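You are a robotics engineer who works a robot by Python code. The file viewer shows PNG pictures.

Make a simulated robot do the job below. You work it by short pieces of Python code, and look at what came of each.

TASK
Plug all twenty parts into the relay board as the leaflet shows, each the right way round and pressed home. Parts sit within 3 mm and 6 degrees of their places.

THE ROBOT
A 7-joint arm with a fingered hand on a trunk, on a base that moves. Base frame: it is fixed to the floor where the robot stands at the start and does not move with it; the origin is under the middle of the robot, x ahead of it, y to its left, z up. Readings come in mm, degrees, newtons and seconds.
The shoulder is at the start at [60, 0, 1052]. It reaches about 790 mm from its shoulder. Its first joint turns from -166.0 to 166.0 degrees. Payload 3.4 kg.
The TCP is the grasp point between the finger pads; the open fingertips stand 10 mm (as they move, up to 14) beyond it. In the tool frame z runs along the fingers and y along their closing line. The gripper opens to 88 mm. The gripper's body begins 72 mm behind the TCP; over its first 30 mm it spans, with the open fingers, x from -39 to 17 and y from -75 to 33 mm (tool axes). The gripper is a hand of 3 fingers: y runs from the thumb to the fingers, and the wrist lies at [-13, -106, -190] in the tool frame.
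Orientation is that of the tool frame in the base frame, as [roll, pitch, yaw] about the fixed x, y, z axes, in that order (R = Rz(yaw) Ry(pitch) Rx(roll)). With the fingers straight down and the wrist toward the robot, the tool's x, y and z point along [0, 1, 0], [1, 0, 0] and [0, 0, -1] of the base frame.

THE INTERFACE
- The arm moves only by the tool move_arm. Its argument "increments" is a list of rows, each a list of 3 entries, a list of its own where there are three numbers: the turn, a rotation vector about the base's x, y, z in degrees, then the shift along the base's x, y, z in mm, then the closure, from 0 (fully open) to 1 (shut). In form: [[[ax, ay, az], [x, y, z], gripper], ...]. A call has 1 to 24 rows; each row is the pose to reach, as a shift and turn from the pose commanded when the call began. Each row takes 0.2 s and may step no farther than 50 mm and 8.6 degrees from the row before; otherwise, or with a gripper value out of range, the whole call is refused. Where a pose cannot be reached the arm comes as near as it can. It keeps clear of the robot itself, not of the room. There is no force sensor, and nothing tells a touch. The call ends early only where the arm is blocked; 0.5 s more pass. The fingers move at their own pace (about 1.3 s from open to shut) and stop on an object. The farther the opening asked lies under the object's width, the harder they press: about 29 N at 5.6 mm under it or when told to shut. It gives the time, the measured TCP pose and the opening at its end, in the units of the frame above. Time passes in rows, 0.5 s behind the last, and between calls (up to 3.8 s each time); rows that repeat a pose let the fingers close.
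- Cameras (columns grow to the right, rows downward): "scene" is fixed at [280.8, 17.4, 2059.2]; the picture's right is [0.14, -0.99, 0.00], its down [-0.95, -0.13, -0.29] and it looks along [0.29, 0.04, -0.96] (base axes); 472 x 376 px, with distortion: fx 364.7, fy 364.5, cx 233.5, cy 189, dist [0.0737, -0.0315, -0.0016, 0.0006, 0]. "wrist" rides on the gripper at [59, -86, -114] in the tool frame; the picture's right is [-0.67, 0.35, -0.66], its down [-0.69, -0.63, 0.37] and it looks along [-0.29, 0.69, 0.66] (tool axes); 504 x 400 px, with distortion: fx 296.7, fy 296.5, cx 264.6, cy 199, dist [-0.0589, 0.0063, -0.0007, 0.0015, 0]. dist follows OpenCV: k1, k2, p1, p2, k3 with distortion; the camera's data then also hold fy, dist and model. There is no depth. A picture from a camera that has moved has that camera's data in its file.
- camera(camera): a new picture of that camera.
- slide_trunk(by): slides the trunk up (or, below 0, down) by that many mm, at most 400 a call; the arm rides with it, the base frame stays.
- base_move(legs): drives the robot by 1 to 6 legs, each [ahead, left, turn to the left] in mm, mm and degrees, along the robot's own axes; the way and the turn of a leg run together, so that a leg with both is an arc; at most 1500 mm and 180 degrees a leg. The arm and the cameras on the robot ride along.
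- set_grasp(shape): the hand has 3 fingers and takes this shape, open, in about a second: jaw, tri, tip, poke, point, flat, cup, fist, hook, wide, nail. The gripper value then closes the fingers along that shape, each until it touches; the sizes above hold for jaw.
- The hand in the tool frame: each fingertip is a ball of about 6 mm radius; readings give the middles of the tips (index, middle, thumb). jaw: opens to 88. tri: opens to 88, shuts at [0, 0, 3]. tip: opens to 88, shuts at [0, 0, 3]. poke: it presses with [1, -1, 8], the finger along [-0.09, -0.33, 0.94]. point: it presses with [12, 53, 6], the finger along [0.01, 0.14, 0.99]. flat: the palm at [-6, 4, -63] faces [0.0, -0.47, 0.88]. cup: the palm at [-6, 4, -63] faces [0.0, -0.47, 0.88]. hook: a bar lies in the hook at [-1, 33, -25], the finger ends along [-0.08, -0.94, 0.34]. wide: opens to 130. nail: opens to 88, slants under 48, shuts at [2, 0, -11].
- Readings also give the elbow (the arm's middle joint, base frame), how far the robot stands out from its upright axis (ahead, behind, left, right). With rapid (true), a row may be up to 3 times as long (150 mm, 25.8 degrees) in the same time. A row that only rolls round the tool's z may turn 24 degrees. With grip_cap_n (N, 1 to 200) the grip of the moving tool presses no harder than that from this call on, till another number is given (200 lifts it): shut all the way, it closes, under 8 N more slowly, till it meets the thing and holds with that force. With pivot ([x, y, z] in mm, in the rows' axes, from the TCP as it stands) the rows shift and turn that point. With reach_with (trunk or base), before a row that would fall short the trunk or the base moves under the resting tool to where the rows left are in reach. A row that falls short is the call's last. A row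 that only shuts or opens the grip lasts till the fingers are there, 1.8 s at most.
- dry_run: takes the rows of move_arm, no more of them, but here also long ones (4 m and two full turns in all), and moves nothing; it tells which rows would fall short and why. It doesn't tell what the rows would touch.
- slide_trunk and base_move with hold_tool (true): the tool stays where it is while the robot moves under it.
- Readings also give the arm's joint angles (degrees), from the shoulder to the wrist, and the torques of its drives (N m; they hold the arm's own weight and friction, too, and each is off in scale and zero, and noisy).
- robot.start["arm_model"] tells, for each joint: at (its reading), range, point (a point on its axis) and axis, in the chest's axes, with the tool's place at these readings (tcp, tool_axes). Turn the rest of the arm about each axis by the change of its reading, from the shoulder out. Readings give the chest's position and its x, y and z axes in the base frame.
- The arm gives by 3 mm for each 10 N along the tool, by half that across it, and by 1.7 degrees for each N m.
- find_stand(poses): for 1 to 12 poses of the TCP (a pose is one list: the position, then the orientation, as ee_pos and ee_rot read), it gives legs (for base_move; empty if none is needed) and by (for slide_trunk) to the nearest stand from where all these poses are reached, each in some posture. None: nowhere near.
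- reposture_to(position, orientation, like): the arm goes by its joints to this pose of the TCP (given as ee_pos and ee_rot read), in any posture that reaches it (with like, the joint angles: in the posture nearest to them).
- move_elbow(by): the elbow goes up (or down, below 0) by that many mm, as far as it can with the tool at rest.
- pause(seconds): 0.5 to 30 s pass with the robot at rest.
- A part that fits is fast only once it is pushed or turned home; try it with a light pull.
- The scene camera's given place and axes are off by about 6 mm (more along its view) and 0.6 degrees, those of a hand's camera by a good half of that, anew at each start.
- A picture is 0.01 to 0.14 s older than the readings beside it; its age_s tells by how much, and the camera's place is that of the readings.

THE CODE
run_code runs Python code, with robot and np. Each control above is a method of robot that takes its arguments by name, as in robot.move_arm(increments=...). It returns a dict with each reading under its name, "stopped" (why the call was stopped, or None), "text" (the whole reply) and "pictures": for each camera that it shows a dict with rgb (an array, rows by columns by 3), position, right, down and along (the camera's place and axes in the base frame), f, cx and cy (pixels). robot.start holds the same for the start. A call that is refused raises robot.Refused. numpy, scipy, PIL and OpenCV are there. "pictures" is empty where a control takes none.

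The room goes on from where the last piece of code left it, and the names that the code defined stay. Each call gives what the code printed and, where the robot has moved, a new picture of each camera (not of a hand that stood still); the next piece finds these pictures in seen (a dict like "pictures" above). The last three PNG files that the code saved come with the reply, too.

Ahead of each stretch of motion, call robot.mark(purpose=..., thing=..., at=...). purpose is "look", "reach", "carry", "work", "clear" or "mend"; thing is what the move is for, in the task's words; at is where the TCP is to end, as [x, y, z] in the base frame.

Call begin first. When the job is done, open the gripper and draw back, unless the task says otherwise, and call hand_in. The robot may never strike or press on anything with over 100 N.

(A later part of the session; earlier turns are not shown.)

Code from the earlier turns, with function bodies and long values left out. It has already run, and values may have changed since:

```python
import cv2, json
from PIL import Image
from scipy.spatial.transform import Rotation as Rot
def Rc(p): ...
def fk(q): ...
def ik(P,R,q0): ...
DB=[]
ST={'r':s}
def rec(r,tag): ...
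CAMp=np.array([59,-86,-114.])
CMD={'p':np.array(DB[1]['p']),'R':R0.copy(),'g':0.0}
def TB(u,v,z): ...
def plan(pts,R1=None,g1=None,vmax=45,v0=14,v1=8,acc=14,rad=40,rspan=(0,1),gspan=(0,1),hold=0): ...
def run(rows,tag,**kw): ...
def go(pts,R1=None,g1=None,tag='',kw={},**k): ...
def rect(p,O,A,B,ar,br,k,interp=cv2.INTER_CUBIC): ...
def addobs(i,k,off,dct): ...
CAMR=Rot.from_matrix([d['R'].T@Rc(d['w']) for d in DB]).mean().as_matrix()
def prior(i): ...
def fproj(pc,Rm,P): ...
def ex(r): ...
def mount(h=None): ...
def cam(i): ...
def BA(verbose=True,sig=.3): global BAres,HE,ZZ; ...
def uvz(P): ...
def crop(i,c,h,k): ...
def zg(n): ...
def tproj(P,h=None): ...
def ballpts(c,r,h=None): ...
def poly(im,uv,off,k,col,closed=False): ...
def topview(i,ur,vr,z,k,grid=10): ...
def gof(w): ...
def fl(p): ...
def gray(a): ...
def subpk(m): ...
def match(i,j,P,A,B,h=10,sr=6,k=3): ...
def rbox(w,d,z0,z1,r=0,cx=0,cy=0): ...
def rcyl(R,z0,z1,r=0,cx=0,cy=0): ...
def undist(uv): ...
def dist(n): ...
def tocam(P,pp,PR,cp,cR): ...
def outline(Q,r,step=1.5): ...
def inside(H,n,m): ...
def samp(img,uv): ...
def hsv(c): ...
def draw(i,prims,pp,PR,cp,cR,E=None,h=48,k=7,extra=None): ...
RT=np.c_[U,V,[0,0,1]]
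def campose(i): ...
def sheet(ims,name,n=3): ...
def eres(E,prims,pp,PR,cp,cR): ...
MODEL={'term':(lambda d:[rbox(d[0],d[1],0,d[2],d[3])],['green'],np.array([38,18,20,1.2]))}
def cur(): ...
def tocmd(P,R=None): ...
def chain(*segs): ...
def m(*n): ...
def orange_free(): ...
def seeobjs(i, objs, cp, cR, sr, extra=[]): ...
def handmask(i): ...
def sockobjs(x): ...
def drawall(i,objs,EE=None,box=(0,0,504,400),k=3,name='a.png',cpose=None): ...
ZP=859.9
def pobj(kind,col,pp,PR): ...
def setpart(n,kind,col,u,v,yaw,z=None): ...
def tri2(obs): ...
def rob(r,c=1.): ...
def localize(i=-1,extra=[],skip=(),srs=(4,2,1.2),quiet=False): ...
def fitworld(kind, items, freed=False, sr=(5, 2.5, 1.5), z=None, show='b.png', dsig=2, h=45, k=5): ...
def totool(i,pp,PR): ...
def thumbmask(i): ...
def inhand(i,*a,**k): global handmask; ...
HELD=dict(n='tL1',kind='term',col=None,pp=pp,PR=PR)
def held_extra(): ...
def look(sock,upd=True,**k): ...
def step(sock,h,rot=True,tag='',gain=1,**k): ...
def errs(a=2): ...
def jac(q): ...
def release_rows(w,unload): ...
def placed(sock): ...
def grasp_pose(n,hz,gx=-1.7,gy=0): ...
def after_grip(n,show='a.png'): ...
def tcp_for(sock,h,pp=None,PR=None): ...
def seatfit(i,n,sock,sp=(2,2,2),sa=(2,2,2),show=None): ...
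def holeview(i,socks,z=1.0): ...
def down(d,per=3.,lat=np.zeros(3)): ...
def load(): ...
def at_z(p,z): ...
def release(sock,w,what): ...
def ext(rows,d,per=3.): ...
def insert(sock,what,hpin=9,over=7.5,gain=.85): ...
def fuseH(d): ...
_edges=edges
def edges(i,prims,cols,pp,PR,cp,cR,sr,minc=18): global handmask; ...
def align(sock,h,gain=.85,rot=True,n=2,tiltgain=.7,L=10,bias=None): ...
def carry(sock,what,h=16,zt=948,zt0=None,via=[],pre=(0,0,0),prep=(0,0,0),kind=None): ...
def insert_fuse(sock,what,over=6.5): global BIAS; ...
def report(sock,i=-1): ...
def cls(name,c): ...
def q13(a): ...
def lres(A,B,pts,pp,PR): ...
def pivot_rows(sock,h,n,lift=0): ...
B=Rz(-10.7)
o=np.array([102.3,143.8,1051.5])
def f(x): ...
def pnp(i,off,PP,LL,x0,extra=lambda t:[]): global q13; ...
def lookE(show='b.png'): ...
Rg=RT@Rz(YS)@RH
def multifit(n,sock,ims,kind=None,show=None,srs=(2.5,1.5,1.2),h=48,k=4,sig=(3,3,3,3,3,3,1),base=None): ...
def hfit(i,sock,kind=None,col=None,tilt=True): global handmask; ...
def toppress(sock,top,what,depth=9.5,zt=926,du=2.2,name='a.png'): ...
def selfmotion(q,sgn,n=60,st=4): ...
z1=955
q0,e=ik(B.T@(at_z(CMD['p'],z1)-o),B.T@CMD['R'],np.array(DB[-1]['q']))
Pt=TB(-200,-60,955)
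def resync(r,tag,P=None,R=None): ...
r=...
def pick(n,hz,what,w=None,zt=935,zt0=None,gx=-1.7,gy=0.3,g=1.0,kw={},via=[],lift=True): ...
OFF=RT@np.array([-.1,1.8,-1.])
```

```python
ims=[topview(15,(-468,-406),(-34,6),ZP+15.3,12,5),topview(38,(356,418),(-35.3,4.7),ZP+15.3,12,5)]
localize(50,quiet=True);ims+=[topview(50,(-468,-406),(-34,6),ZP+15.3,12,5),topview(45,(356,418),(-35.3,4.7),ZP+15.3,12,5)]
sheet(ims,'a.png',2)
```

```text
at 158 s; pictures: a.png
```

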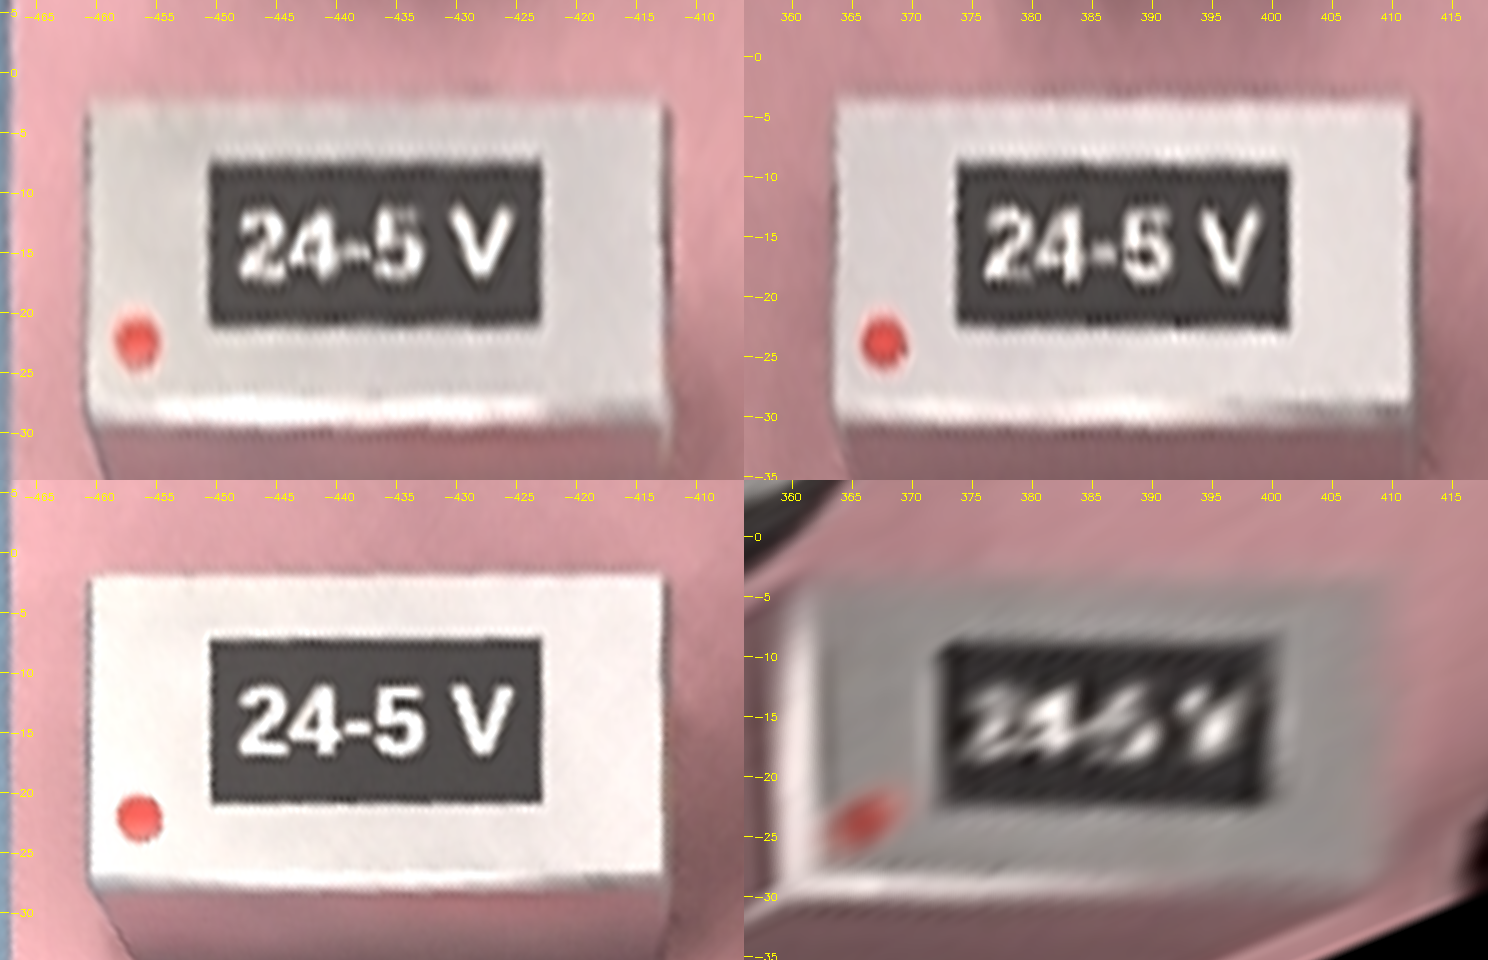

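```python
names=['pick','carry','insert','insert_fuse','release','toppress','look','report','align','down','load','hfit','inhand','after_grip','fitworld','localize','resync','plan','go','run','chain','ext','tcp_for','pivot_rows','edges','errs','rec','cur','multifit','seatfit','topview','holeview','drawall','draw','crop','sheet','setpart','pobj']
Image.fromarray(cv2.resize(DB[-1]['w']['rgb'],None,fx=2.5,fy=2.5,interpolation=cv2.INTER_CUBIC)).save('a.png')
print(ST['r']['fingertips'])
```

```text
[[1.1, 17.3, 3.2], [-10.0, 16.5, 3.5], [0.6, -16.4, 2.1]]
at 158 s; pictures: a.png
```

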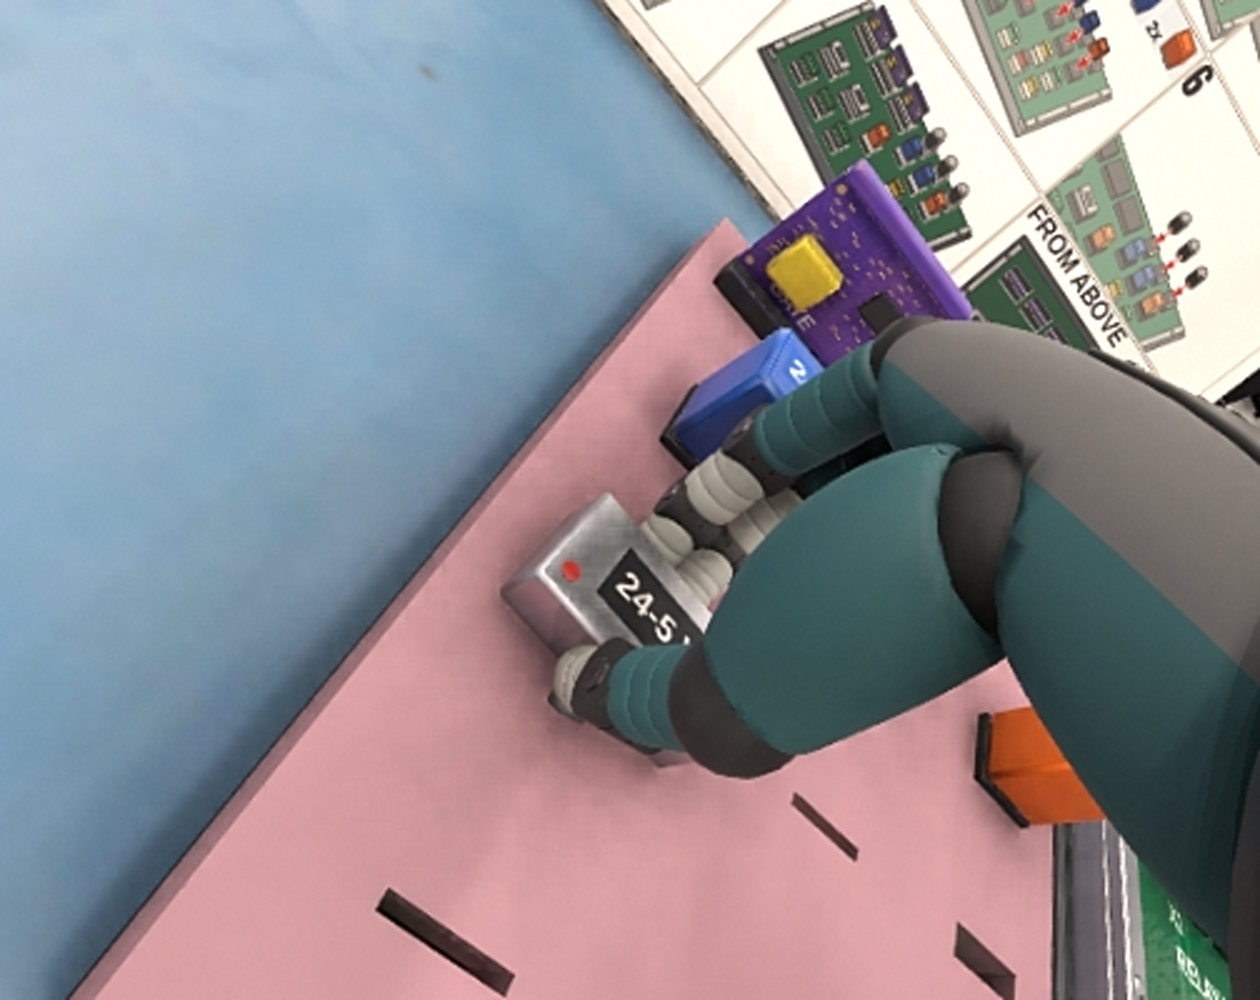

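```python
_edges_b=edges
def edges(i,prims,cols,pp,PR,cp,cR,sr,minc=18):
    dec=[k for k,c in enumerate(cols) if isinstance(c,str) and c.startswith('d_')]
    if not dec: return _edges_b(i,prims,cols,pp,PR,cp,cR,sr,minc)
    n=dec[0];out=[_edges_b(i,prims[:n],cols[:n],pp,PR,cp,cR,sr,minc)]
    for k in dec:
        E=_edges(i,[prims[k]],[cols[k][2:]],pp,PR,cp,cR,sr,minc);E[:,0]=k;out.append(E)
    return np.vstack(out)
a_=np.linspace(0,2*np.pi,20,endpoint=False)
def disc(x,y,z,r): return (np.c_[x+r*np.cos(a_),y+r*np.sin(a_),z+0*a_],0)
def rectp(x,y,z,w,h): return (np.array([[x+s*w/2,y+t*h/2,z] for s,t in((-1,-1),(1,-1),(1,1),(-1,1))]),0)
MODEL['dc2']=(lambda d:[rbox(d[0],d[1],0,d[2],0),rectp(0,0,d[3],d[4],d[5]),disc(d[6],d[7],d[3],d[8])],['any','d_black','d_red'],np.array([49.56,25.46,14.8,15.3,27.6,13.8,-19.8,-7.9,2.0]))
pp,PR,im=inhand(72,'dc2',None,HELD['pp'],HELD['PR'],sp=(1,1,.5),sa=(2,2,2),show='a.png');print(PR,Rot.from_matrix(PR@HELD['H0'][1].T).as_rotvec(degrees=True))
```

```text
inhand 72 d [ 0.22 -0.28 -0.34  0.71 -1.24  1.21] sd [0.1  0.24 0.27 0.36 0.31 0.3 ] base at [-1.8  -1.28 10.06] n 145 med 0.12
[[-0.99 -0.12  0.01]
 [-0.12  0.99 -0.  ]
 [-0.01 -0.   -1.  ]] [-0.2  -0.57  6.43]
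at 158 s; pictures: a.png
```

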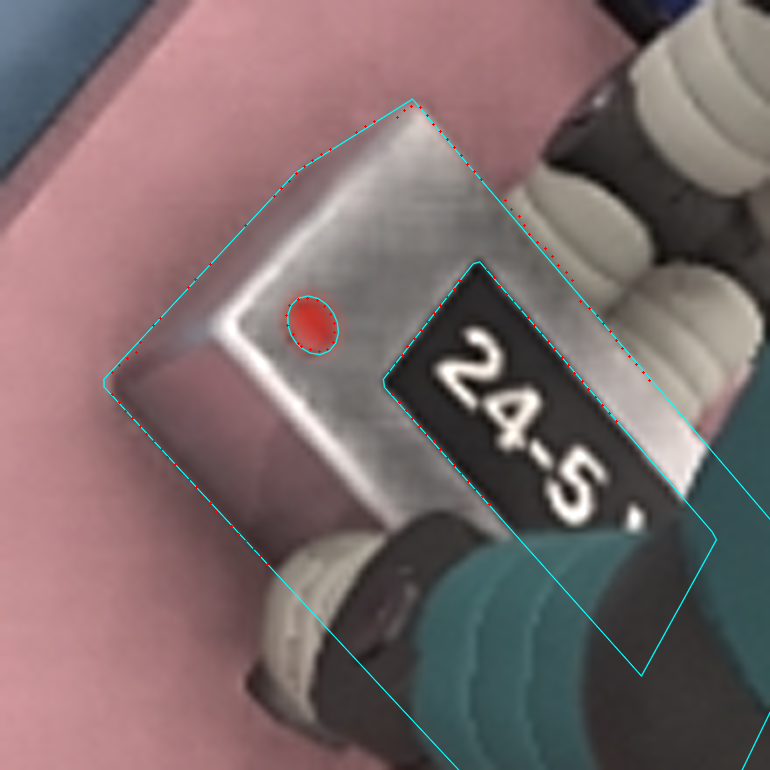

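```python
HELD.update(pp=pp,PR=PR,kind='dc2');BIAS=np.array([.1,.55,0])
pre=Rot.from_matrix(PR@HELD['H0'][1].T).as_rotvec(degrees=True)*[0,0,1]
e,a=carry('U1','converter U1',h=16,zt=940,zt0=935,pre=pre);print(load(),ST['r']['fingertips'])
```

```text
73 hover U1 t 160.4 pos [629.4, 184.2, 905.4] rot [-179.9, 0.3, 86.0] open 18.5 q [33.6, 33.5, 60.2, 114.9, -83.2, 31.9, 75.0] stopped None
   rows 12 meas-cmd [ 0.97 -1.54 -0.03] cam-cmd [ 0.38 -0.84 -0.74] rot [-0.08  0.08 -0.  ] tq [0.19, -6.66, 2.78, -3.8, -0.27, -0.2, 0.06]
inhand 73 d [-0.36 -1.11 -0.49  0.79 -2.01 -6.71] sd [0.2  0.24 0.29 0.42 1.17 0.93] base at [-2.48 -2.29  9.5 ] n 107 med 0.17
loc 73 d [-0.46  1.41 -0.79  0.02 -0.12  0.03] uvz [-144.81    1.79  904.25] rot [ 0.02 -0.31  6.94] C1:23/0.15 J1:70/0.41 K1:26/0.33 K2:64/0.11 U1:89/0.12 U2:103/0.19 X1:93/0.17 X3:40/0.20 oL:112/0.17 tL1:13/0.80
  part-socket U1 [ 0.33  0.14 15.61] tip [0.71 0.07] tilt/yaw [-0.54 -2.19  6.81]
   h if centred 15.95
[-0.26  0.17 -1.18] [[0.4, 15.0, 3.0], [-9.4, 17.3, 3.2], [-4.1, -17.7, 2.0]]
at 160 s; pictures: scene, wrist, a.png
```

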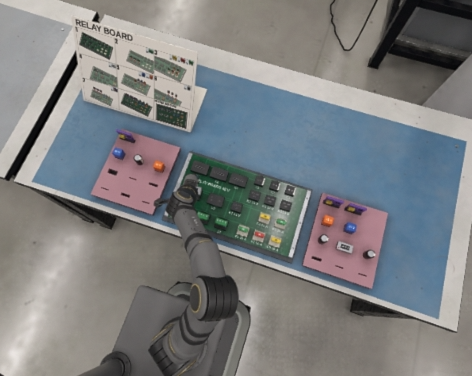

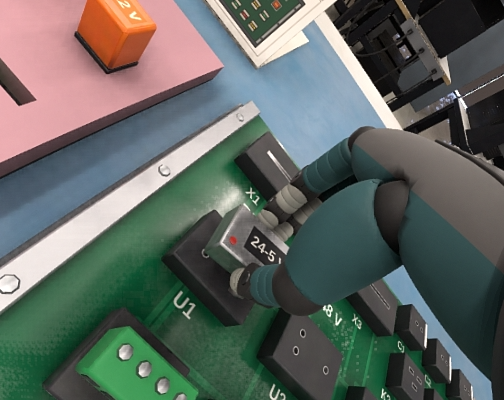

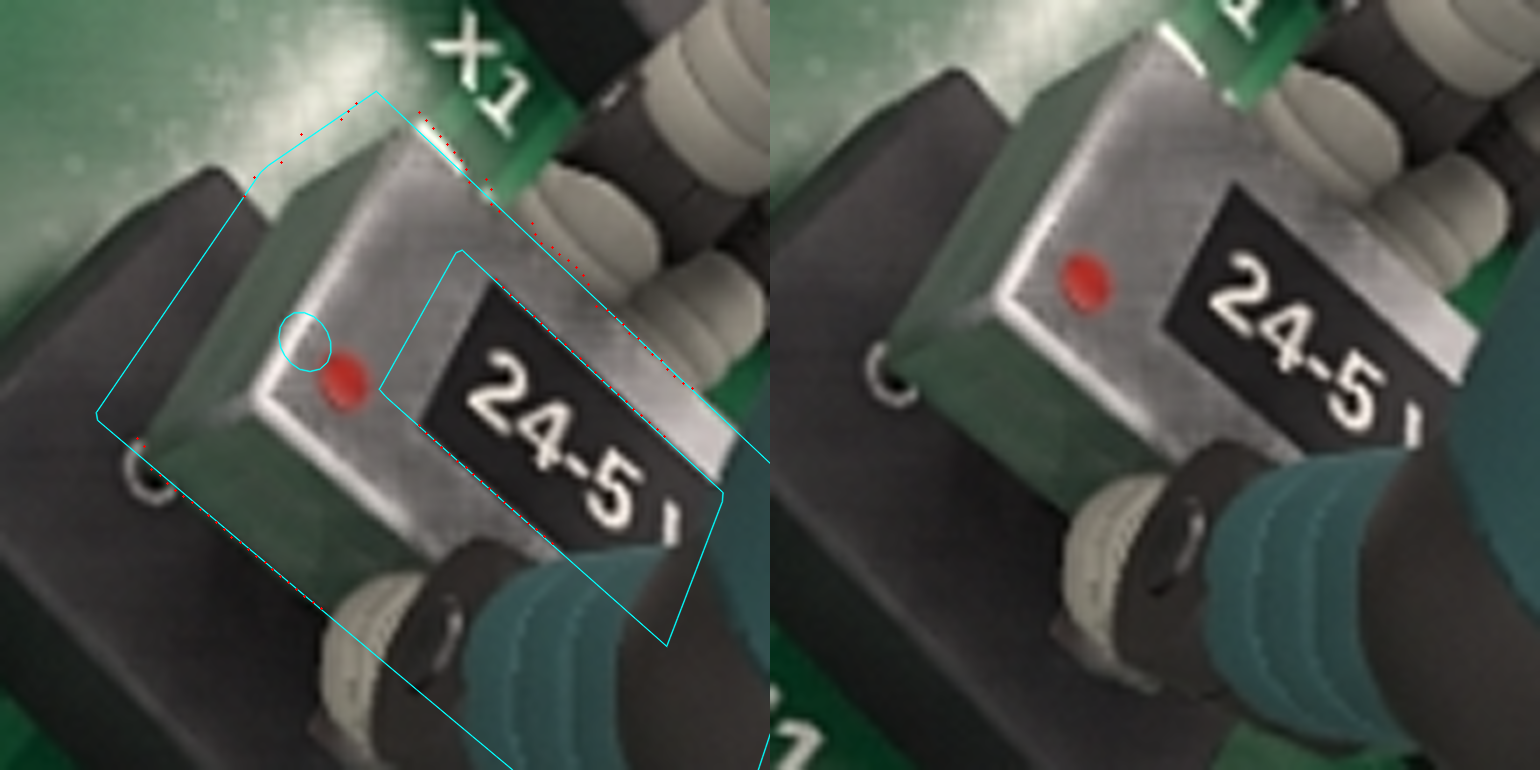

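```python
pp0=HELD['pp']+[-4,0,0]
pp,PR,im=inhand(73,'dc2',None,pp0,HELD['PR'],sp=(2,2,1),sa=(3,3,3),srs=(5,3,2,1.2));print(Rot.from_matrix(PR@HELD['H0'][1].T).as_rotvec(degrees=True))
HELD.update(pp=pp,PR=PR);look('U1',sp=(2,2,1),sa=(3,3,3),srs=(2,1.2))
```

```text
inhand 73 d [ 0.71  0.28  0.21 -0.12  0.73 -1.73] sd [0.11 0.26 0.32 0.36 0.33 0.32] base at [-5.76 -1.79  9.8 ] n 166 med 0.14
[ 0.52 -1.33 -2.01]
inhand 73 d [-0.01  0.1   0.11 -0.01  0.16 -0.12] sd [0.11 0.26 0.32 0.36 0.33 0.33] base at [-5.76 -1.68  9.92] n 161 med 0.13
loc 73 d [-0.45  1.41 -0.79  0.02 -0.12  0.03] uvz [-144.81    1.8   904.26] rot [ 0.02 -0.31  6.94] C1:23/0.15 J1:69/0.42 K1:27/0.32 K2:64/0.11 U1:93/0.12 U2:103/0.19 X1:93/0.17 X3:40/0.20 oL:112/0.17 tL1:13/0.82
  part-socket U1 [ 3.51  1.13 15.21] tip [3.74 1.08] tilt/yaw [-0.44 -1.3   8.66]
   h if centred 18.47
at 160 s; pictures: a.png
```

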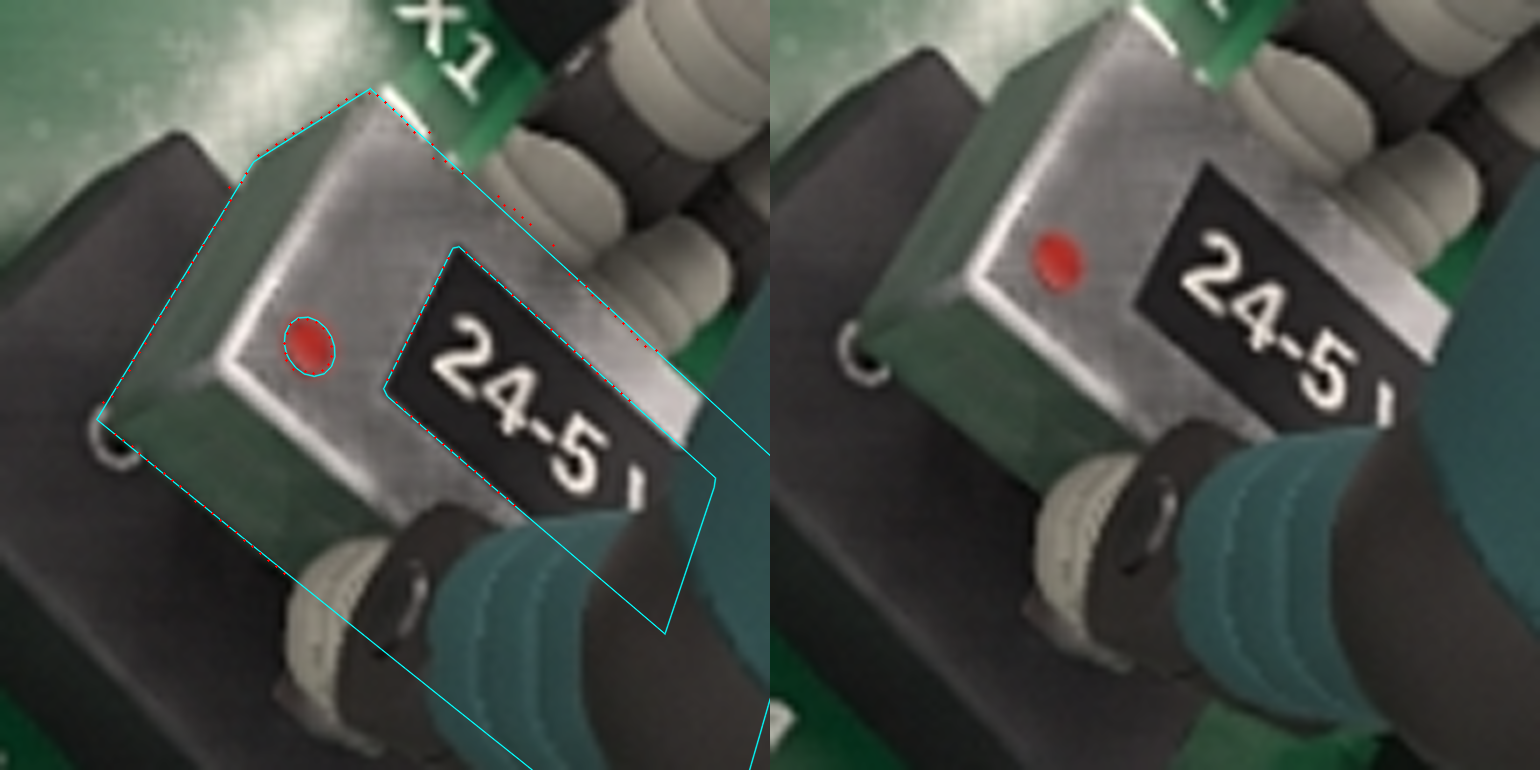

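```python
robot.mark(purpose='carry',thing='converter U1',at=fl(tcp_for('U1',0)[0]))
r=run(align('U1',13.3,gain=.85,n=3),'U1 align');e,a=look('U1',sp=(1.5,1,.5),sa=(2,2,2),srs=(5,3,2,1.2));print(load(),r['fingertips'])
```

```text
74 U1 align t 161.6 pos [630.0, 187.0, 902.6] rot [179.6, -0.4, 77.3] open 18.9 q [29.7, 33.5, 58.7, 114.5, -86.0, 37.4, 87.0] stopped None
   rows 3 meas-cmd [ 0.76 -1.19 -1.02] cam-cmd [ 0.31 -0.66 -2.24] rot [-0.29 -0.02 -0.04] tq [-0.18, -7.49, 2.89, -3.75, -0.33, 0.04, 0.05]
inhand 74 d [ 1.48 -0.14 -0.13 -1.88 -0.28  6.69] sd [0.1  0.24 0.28 0.38 0.32 0.29] base at [-4.09 -2.26  9.83] n 151 med 0.12
loc 74 d [-0.08  0.97  0.69  0.05 -0.08  0.03] uvz [-147.24    2.4   902.68] rot [ 0.48  0.48 -1.79] C1:10/0.12 J1:60/0.69 K1:75/0.17 K2:51/0.12 K3:9/0.12 U1:99/0.14 U2:120/0.25 X1:105/0.15 X3:17/0.23 oL:125/0.17
  part-socket U1 [-0.96  0.4  13.63] tip [-0.81  0.7 ] tilt/yaw [ 1.75 -0.76 -6.78]
   h if centred 13.33
[-0.13  0.43 -0.95] [[-0.5, 16.1, 2.9], [-11.9, 15.0, 3.0], [-0.5, -17.6, 1.4]]
at 162 s; pictures: scene, wrist, a.png
```

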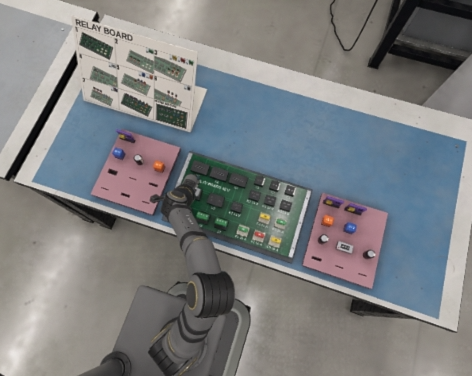

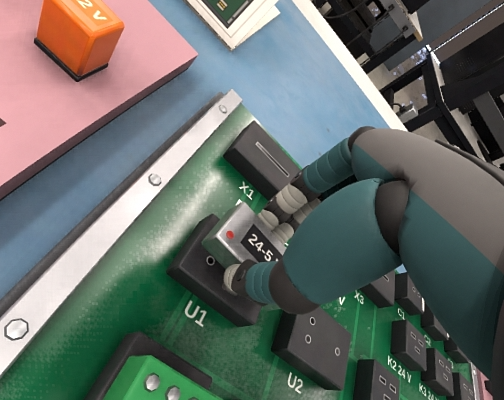

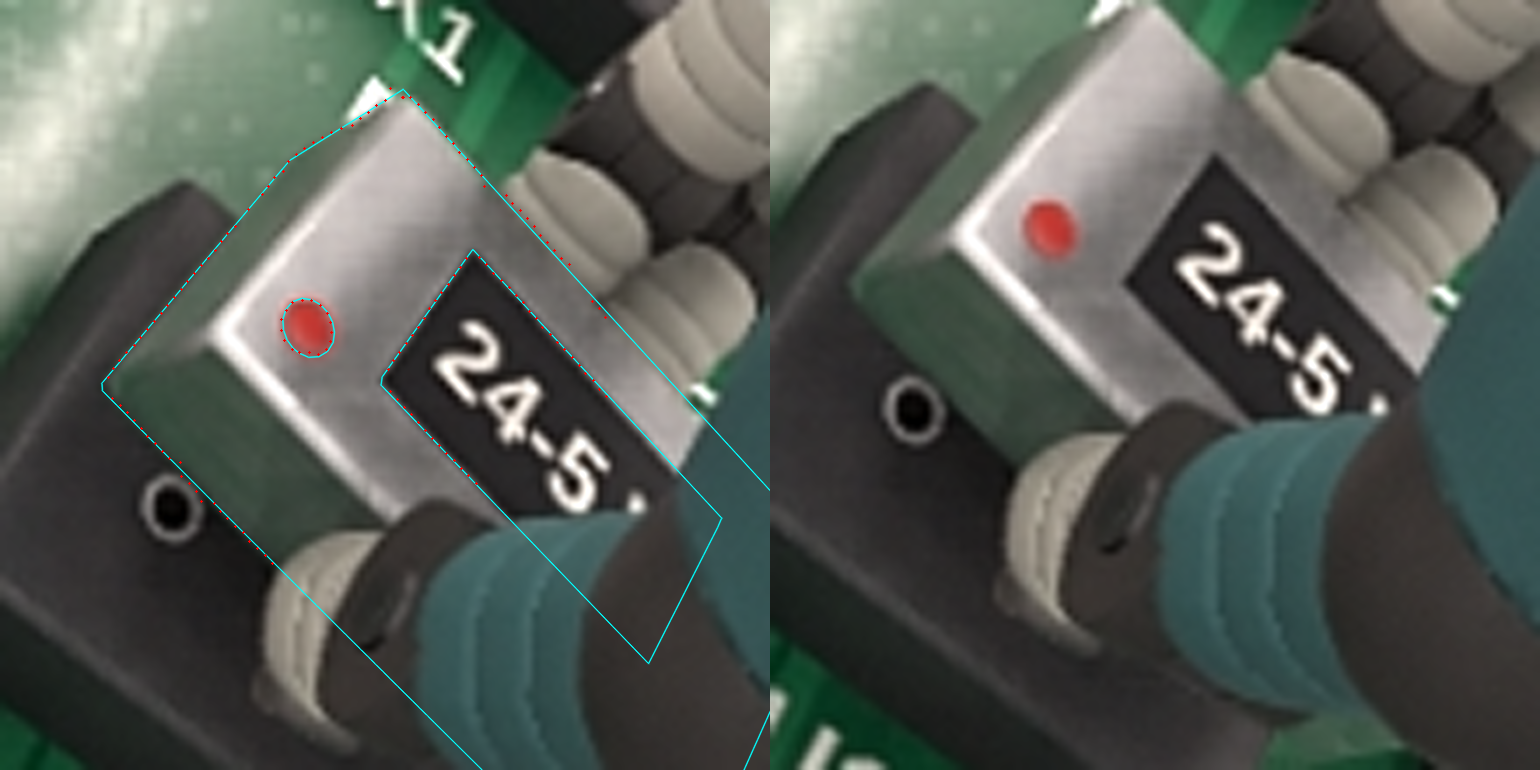

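```python
r=run(align('U1',13.3,gain=.7,n=2,rot=.7),'U1 align2',grip_cap_n=12);e,a=look('U1',sp=(1.5,1,.5),sa=(2,2,3),srs=(6,3,2,1.2));print(load(),r['fingertips'])
```

```text
75 U1 align2 t 162.5 pos [629.2, 187.1, 903.6] rot [-179.5, -0.9, 82.1] open 20.5 q [32.6, 34.0, 60.1, 114.4, -83.6, 34.0, 79.6] stopped None
   rows 2 meas-cmd [ 0.21 -0.52  0.32] cam-cmd [ 0.26 -0.64  0.6 ] rot [-0.16 -0.01  0.02] tq [0.35, -6.76, 3.13, -4.0, -0.22, -0.12, -0.02]
inhand 75 d [ 2.36 -0.03  0.1   2.28  2.04 -8.75] sd [0.09 0.23 0.27 0.35 0.34 0.33] base at [-1.81 -1.94 10.  ] n 166 med 0.14
loc 75 d [ 0.13  0.65 -0.29  0.07 -0.15 -0.02] uvz [-146.65    2.16  903.45] rot [-0.34  0.98  2.98] C1:12/0.14 J1:60/0.55 K1:47/0.30 K2:54/0.14 U1:88/0.13 U2:100/0.24 X1:88/0.14 X3:27/0.26 oL:124/0.17 tL1:9/1.11
  part-socket U1 [-2.57  0.57 14.28] tip [-2.86  0.33] tilt/yaw [-1.29  1.77  6.76]
   h if centred 13.19
[-0.14  0.35  0.17] [[5.9, 16.4, 3.0], [-10.0, 16.8, 4.7], [-2.5, -18.0, 2.6]]
at 163 s; pictures: scene, wrist, a.png
```

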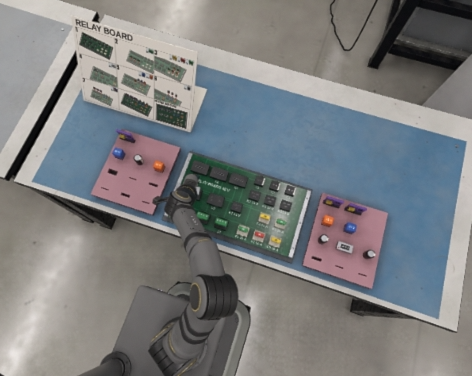

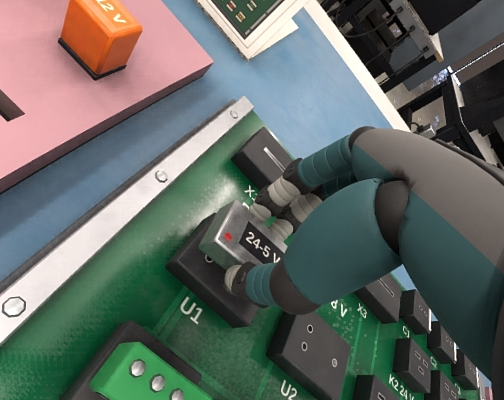

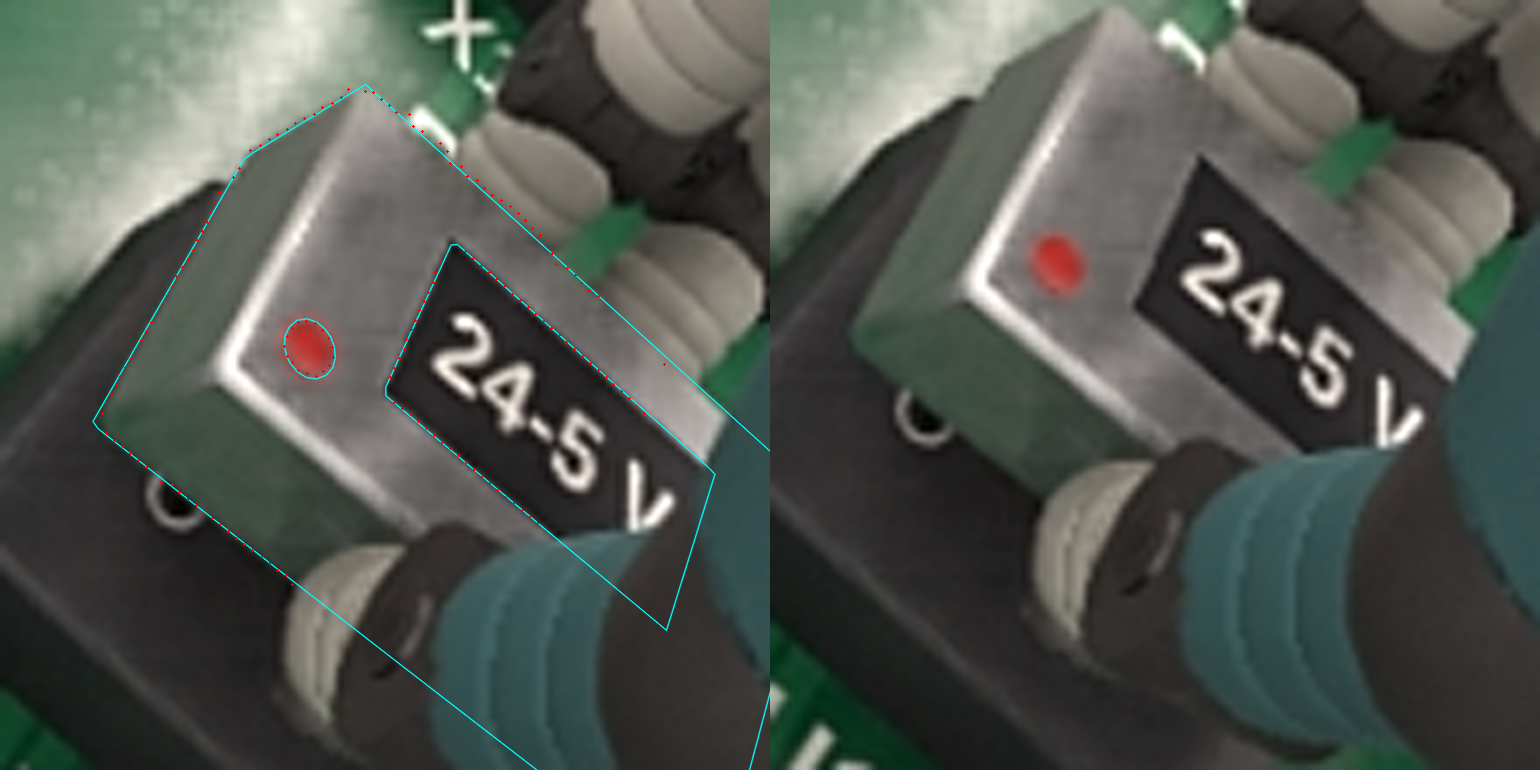

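```python
def snap(tag='snap'):
    r=robot.camera(camera='wrist');d=DB[-1]
    try:
        rec(r,tag)
    except Exception as e:
        print('keys',list(r.keys()));raise
    DB[-1].update(cp=CMD['p'].copy(),cR=CMD['R'].copy(),g=CMD['g']);DB[-1]['wp']=DB[-1]['w']['position']-Rc(DB[-1]['w'])@CAMR.T@CAMp
    return r
r=robot.camera(camera='wrist');print(r['text'][:600]);print(r.keys())
A=r['pictures']['wrist']['rgb'];B_=DB[-1]['w']['rgb']
Image.fromarray(cv2.resize(np.hstack([B_[170:310,180:320],A[170:310,180:320]]),None,fx=5,fy=5,interpolation=cv2.INTER_CUBIC)).save('a.png')
```

```text
taken
dict_keys(['stopped', 'text', 'taken', 'pictures'])
at 163 s; pictures: a.png
```

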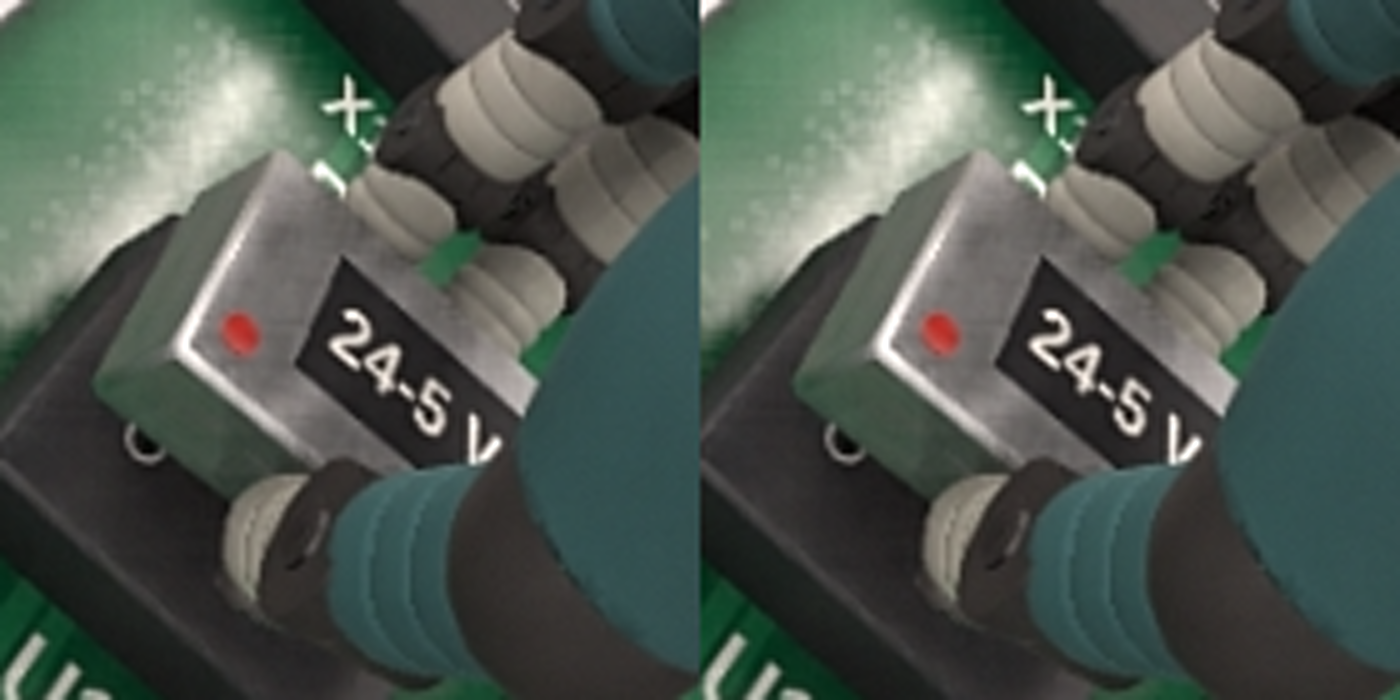

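```python
r=run(align('U1',13.,gain=.9,n=2),'U1 align3');e,a=look('U1',sp=(1.5,1,.5),sa=(2,2,3),srs=(6,3,2,1.2));print(load(),r['fingertips'])
```

```text
76 U1 align3 t 163.5 pos [628.3, 186.2, 902.1] rot [179.4, 0.2, 75.5] open 21.1 q [28.3, 33.0, 57.5, 114.5, -86.1, 38.6, 88.9] stopped None
   rows 2 meas-cmd [-0.29  1.02  0.1 ] cam-cmd [ 0.71  0.02 -0.95] rot [-0.08 -0.2   0.18] tq [-0.2, -7.19, 2.65, -4.26, -0.32, 0.07, 0.05]
inhand 76 d [ 0.45  0.17  0.15 -0.16 -1.89  3.87] sd [0.09 0.24 0.28 0.35 0.33 0.32] base at [-1.45 -1.87 10.09] n 156 med 0.12
loc 76 d [ 0.12  0.13  0.21 -0.   -0.07  0.08] uvz [-144.73    2.08  901.79] rot [ 0.67 -0.18 -3.54] J1:54/0.57 J2:15/0.38 K1:79/0.24 K2:53/0.12 K3:11/0.18 U1:91/0.12 U2:105/0.24 X1:93/0.16 X3:9/0.42 oL:133/0.16
  part-socket U1 [-1.02  0.56 12.51] tip [-0.81  0.52] tilt/yaw [-0.21 -1.2  -3.66]
   h if centred 12.29
[-0.7   0.2  -0.21] [[6.2, 16.3, 3.8], [-9.5, 16.8, 2.6], [0.0, -18.0, 2.3]]
at 163 s; pictures: scene, wrist, a.png
```

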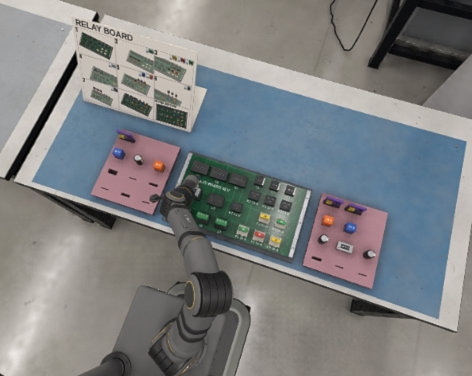

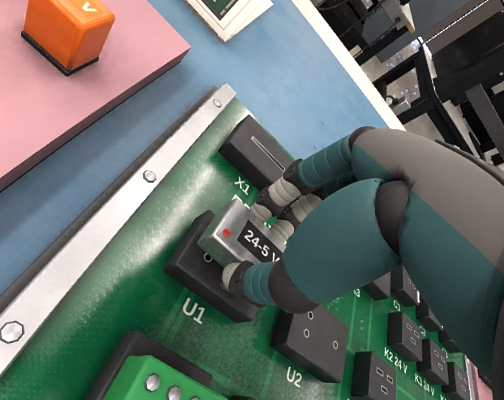

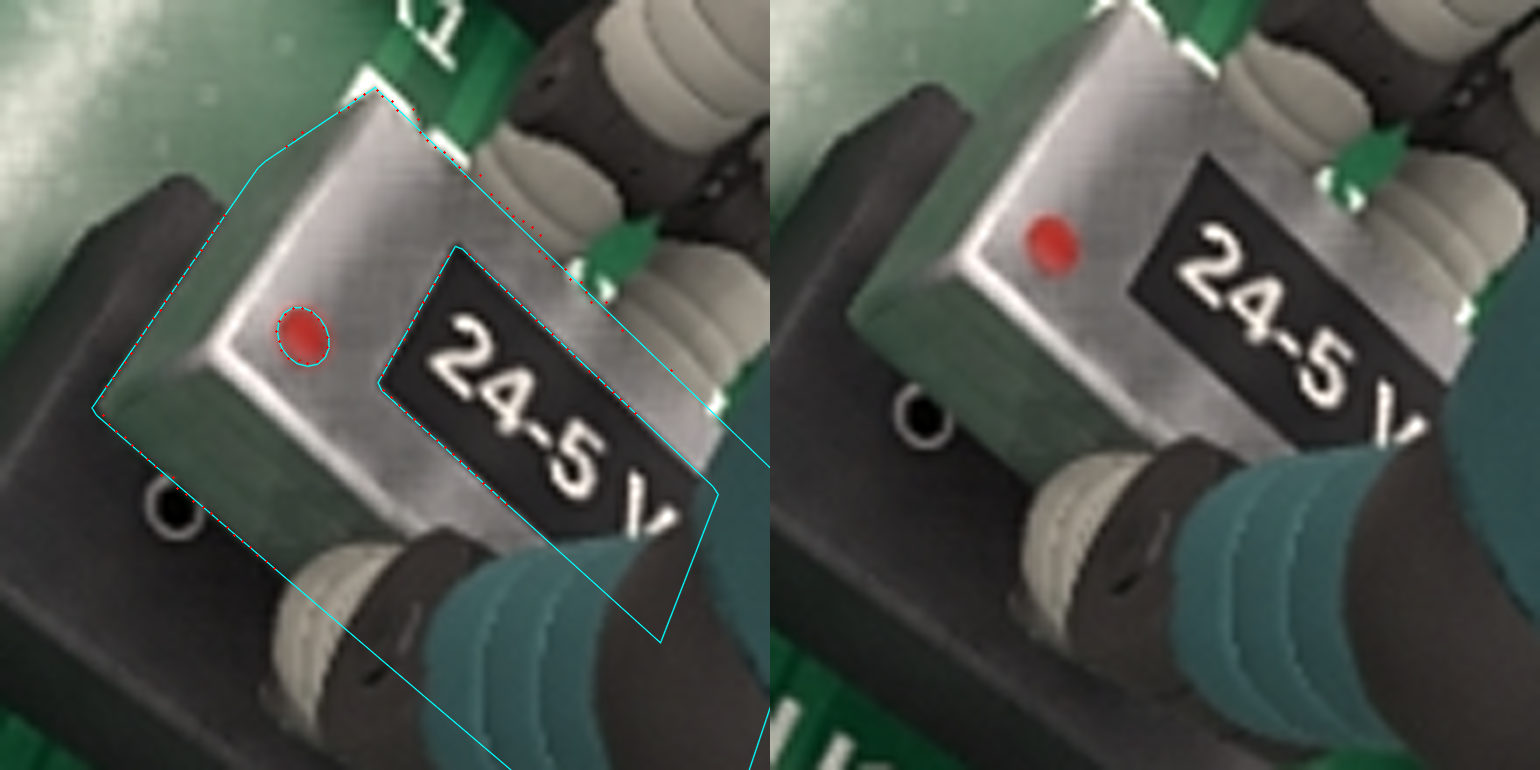

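```python
ST['z0']=load()[2];robot.mark(purpose='work',thing='converter U1',at=fl(tcp_for('U1',0)[0]))
r=run(ext(align('U1',12.,gain=.75,n=2,tiltgain=.5),5.2,2.6),'U1 enter');e,a=look('U1',sp=(1,1,.5),sa=(2,2,3),srs=(5,3,2,1.2));print(load(),r['fingertips'])
```

```text
77 U1 enter t 164.6 pos [628.2, 184.7, 896.7] rot [179.6, -0.3, 78.8] open 21.2 q [29.7, 33.3, 57.3, 115.2, -87.2, 35.2, 86.6] stopped None
   rows 4 meas-cmd [-0.14  0.27  0.4 ] cam-cmd [ 0.04 -0.    0.39] rot [-0.11  0.09 -0.18] tq [-0.03, -5.93, 2.18, -3.39, -0.27, -0.11, 0.07]
inhand 77 d [-0.04 -0.03 -0.16  0.68  0.34 -0.13] sd [0.09 0.23 0.28 0.35 0.3  0.28] base at [-1.45 -1.98  9.92] n 160 med 0.11
loc 77 d [-0.03  0.11  0.25  0.01 -0.1   0.04] uvz [-143.48    1.65  896.95] rot [ 0.57  0.34 -0.18] J1:54/0.61 J2:8/0.33 K1:70/0.24 K2:50/0.15 K3:8/0.24 U1:89/0.13 U2:124/0.16 X1:105/0.19 X3:18/0.32 oL:115/0.18 tL1:11/1.19
  part-socket U1 [0.25 0.09 7.84] tip [ 0.31 -0.07] tilt/yaw [-0.94 -0.36 -0.15]
   h if centred 8.09
[-0.23 -0.12  0.65] [[6.5, 16.8, 4.7], [-9.5, 16.8, 2.6], [0.0, -18.0, 2.3]]
at 165 s; pictures: scene, wrist, a.png
```

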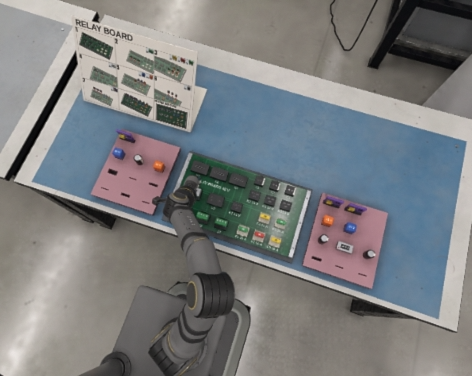

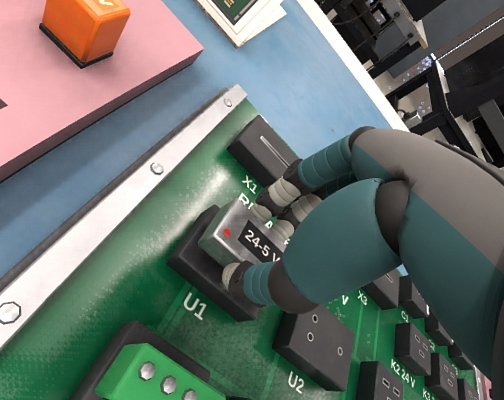

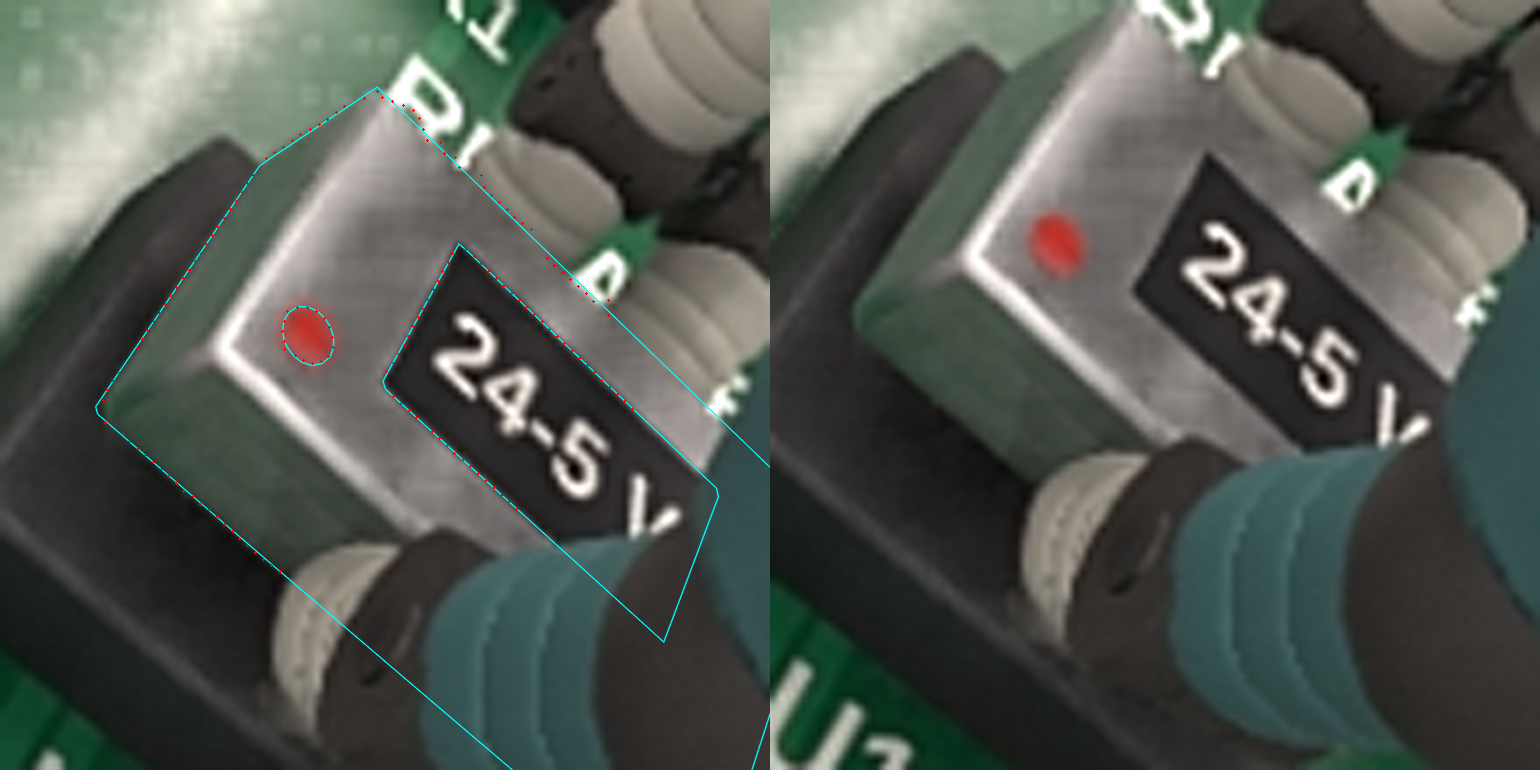

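```python
r=run(down(e[2]+7.5-(load()[2]-ST['z0']),3.2),'U1 press',grip_cap_n=22);e,a=look('U1',sp=(1,1,1.5),sa=(2,2,3),srs=(5,3,2,1.2));print(load(),r['fingertips']);hfit(-1,'U1')
```

```text
78 U1 press t 166.0 pos [629.1, 183.2, 889.9] rot [179.3, -0.3, 78.8] open 20.7 q [28.2, 34.5, 55.6, 115.2, -90.1, 35.1, 89.1] stopped None
   rows 5 meas-cmd [ 0.76 -1.23  8.08] cam-cmd [ 0.04 -1.17  5.37] rot [-0.17 -0.21 -0.18] tq [-0.93, -1.49, 0.47, 0.44, 0.44, -0.44, -0.03]
inhand 78 d [ 0.26 -0.07 -0.57 -0.48 -0.13 -0.15] sd [0.1  0.28 0.32 0.33 0.3  0.29] base at [-1.21 -1.98  9.36] n 166 med 0.12
loc 78 d [-0.2   1.09  0.44  0.05 -0.05  0.03] uvz [-143.18    1.99  888.99] rot [ 0.8   0.32 -0.26] J1:62/0.68 K1:64/0.23 K2:44/0.13 U1:92/0.14 U2:134/0.13 X1:107/0.13 X3:19/0.25 oL:107/0.15 tL1:11/1.09
  part-socket U1 [0.31 0.45 0.43] tip [0.4  0.41] tilt/yaw [-0.24 -0.52 -0.09]
   h if centred 1.03
[0.07 0.22 7.16] [[7.1, 14.3, 3.4], [-10.1, 16.7, 3.3], [0.0, -18.0, 2.3]]
   hfit 78 U1 h 1.03 tilt -0.5 u 0.06 170
at 166 s; pictures: scene, wrist, a.png
```

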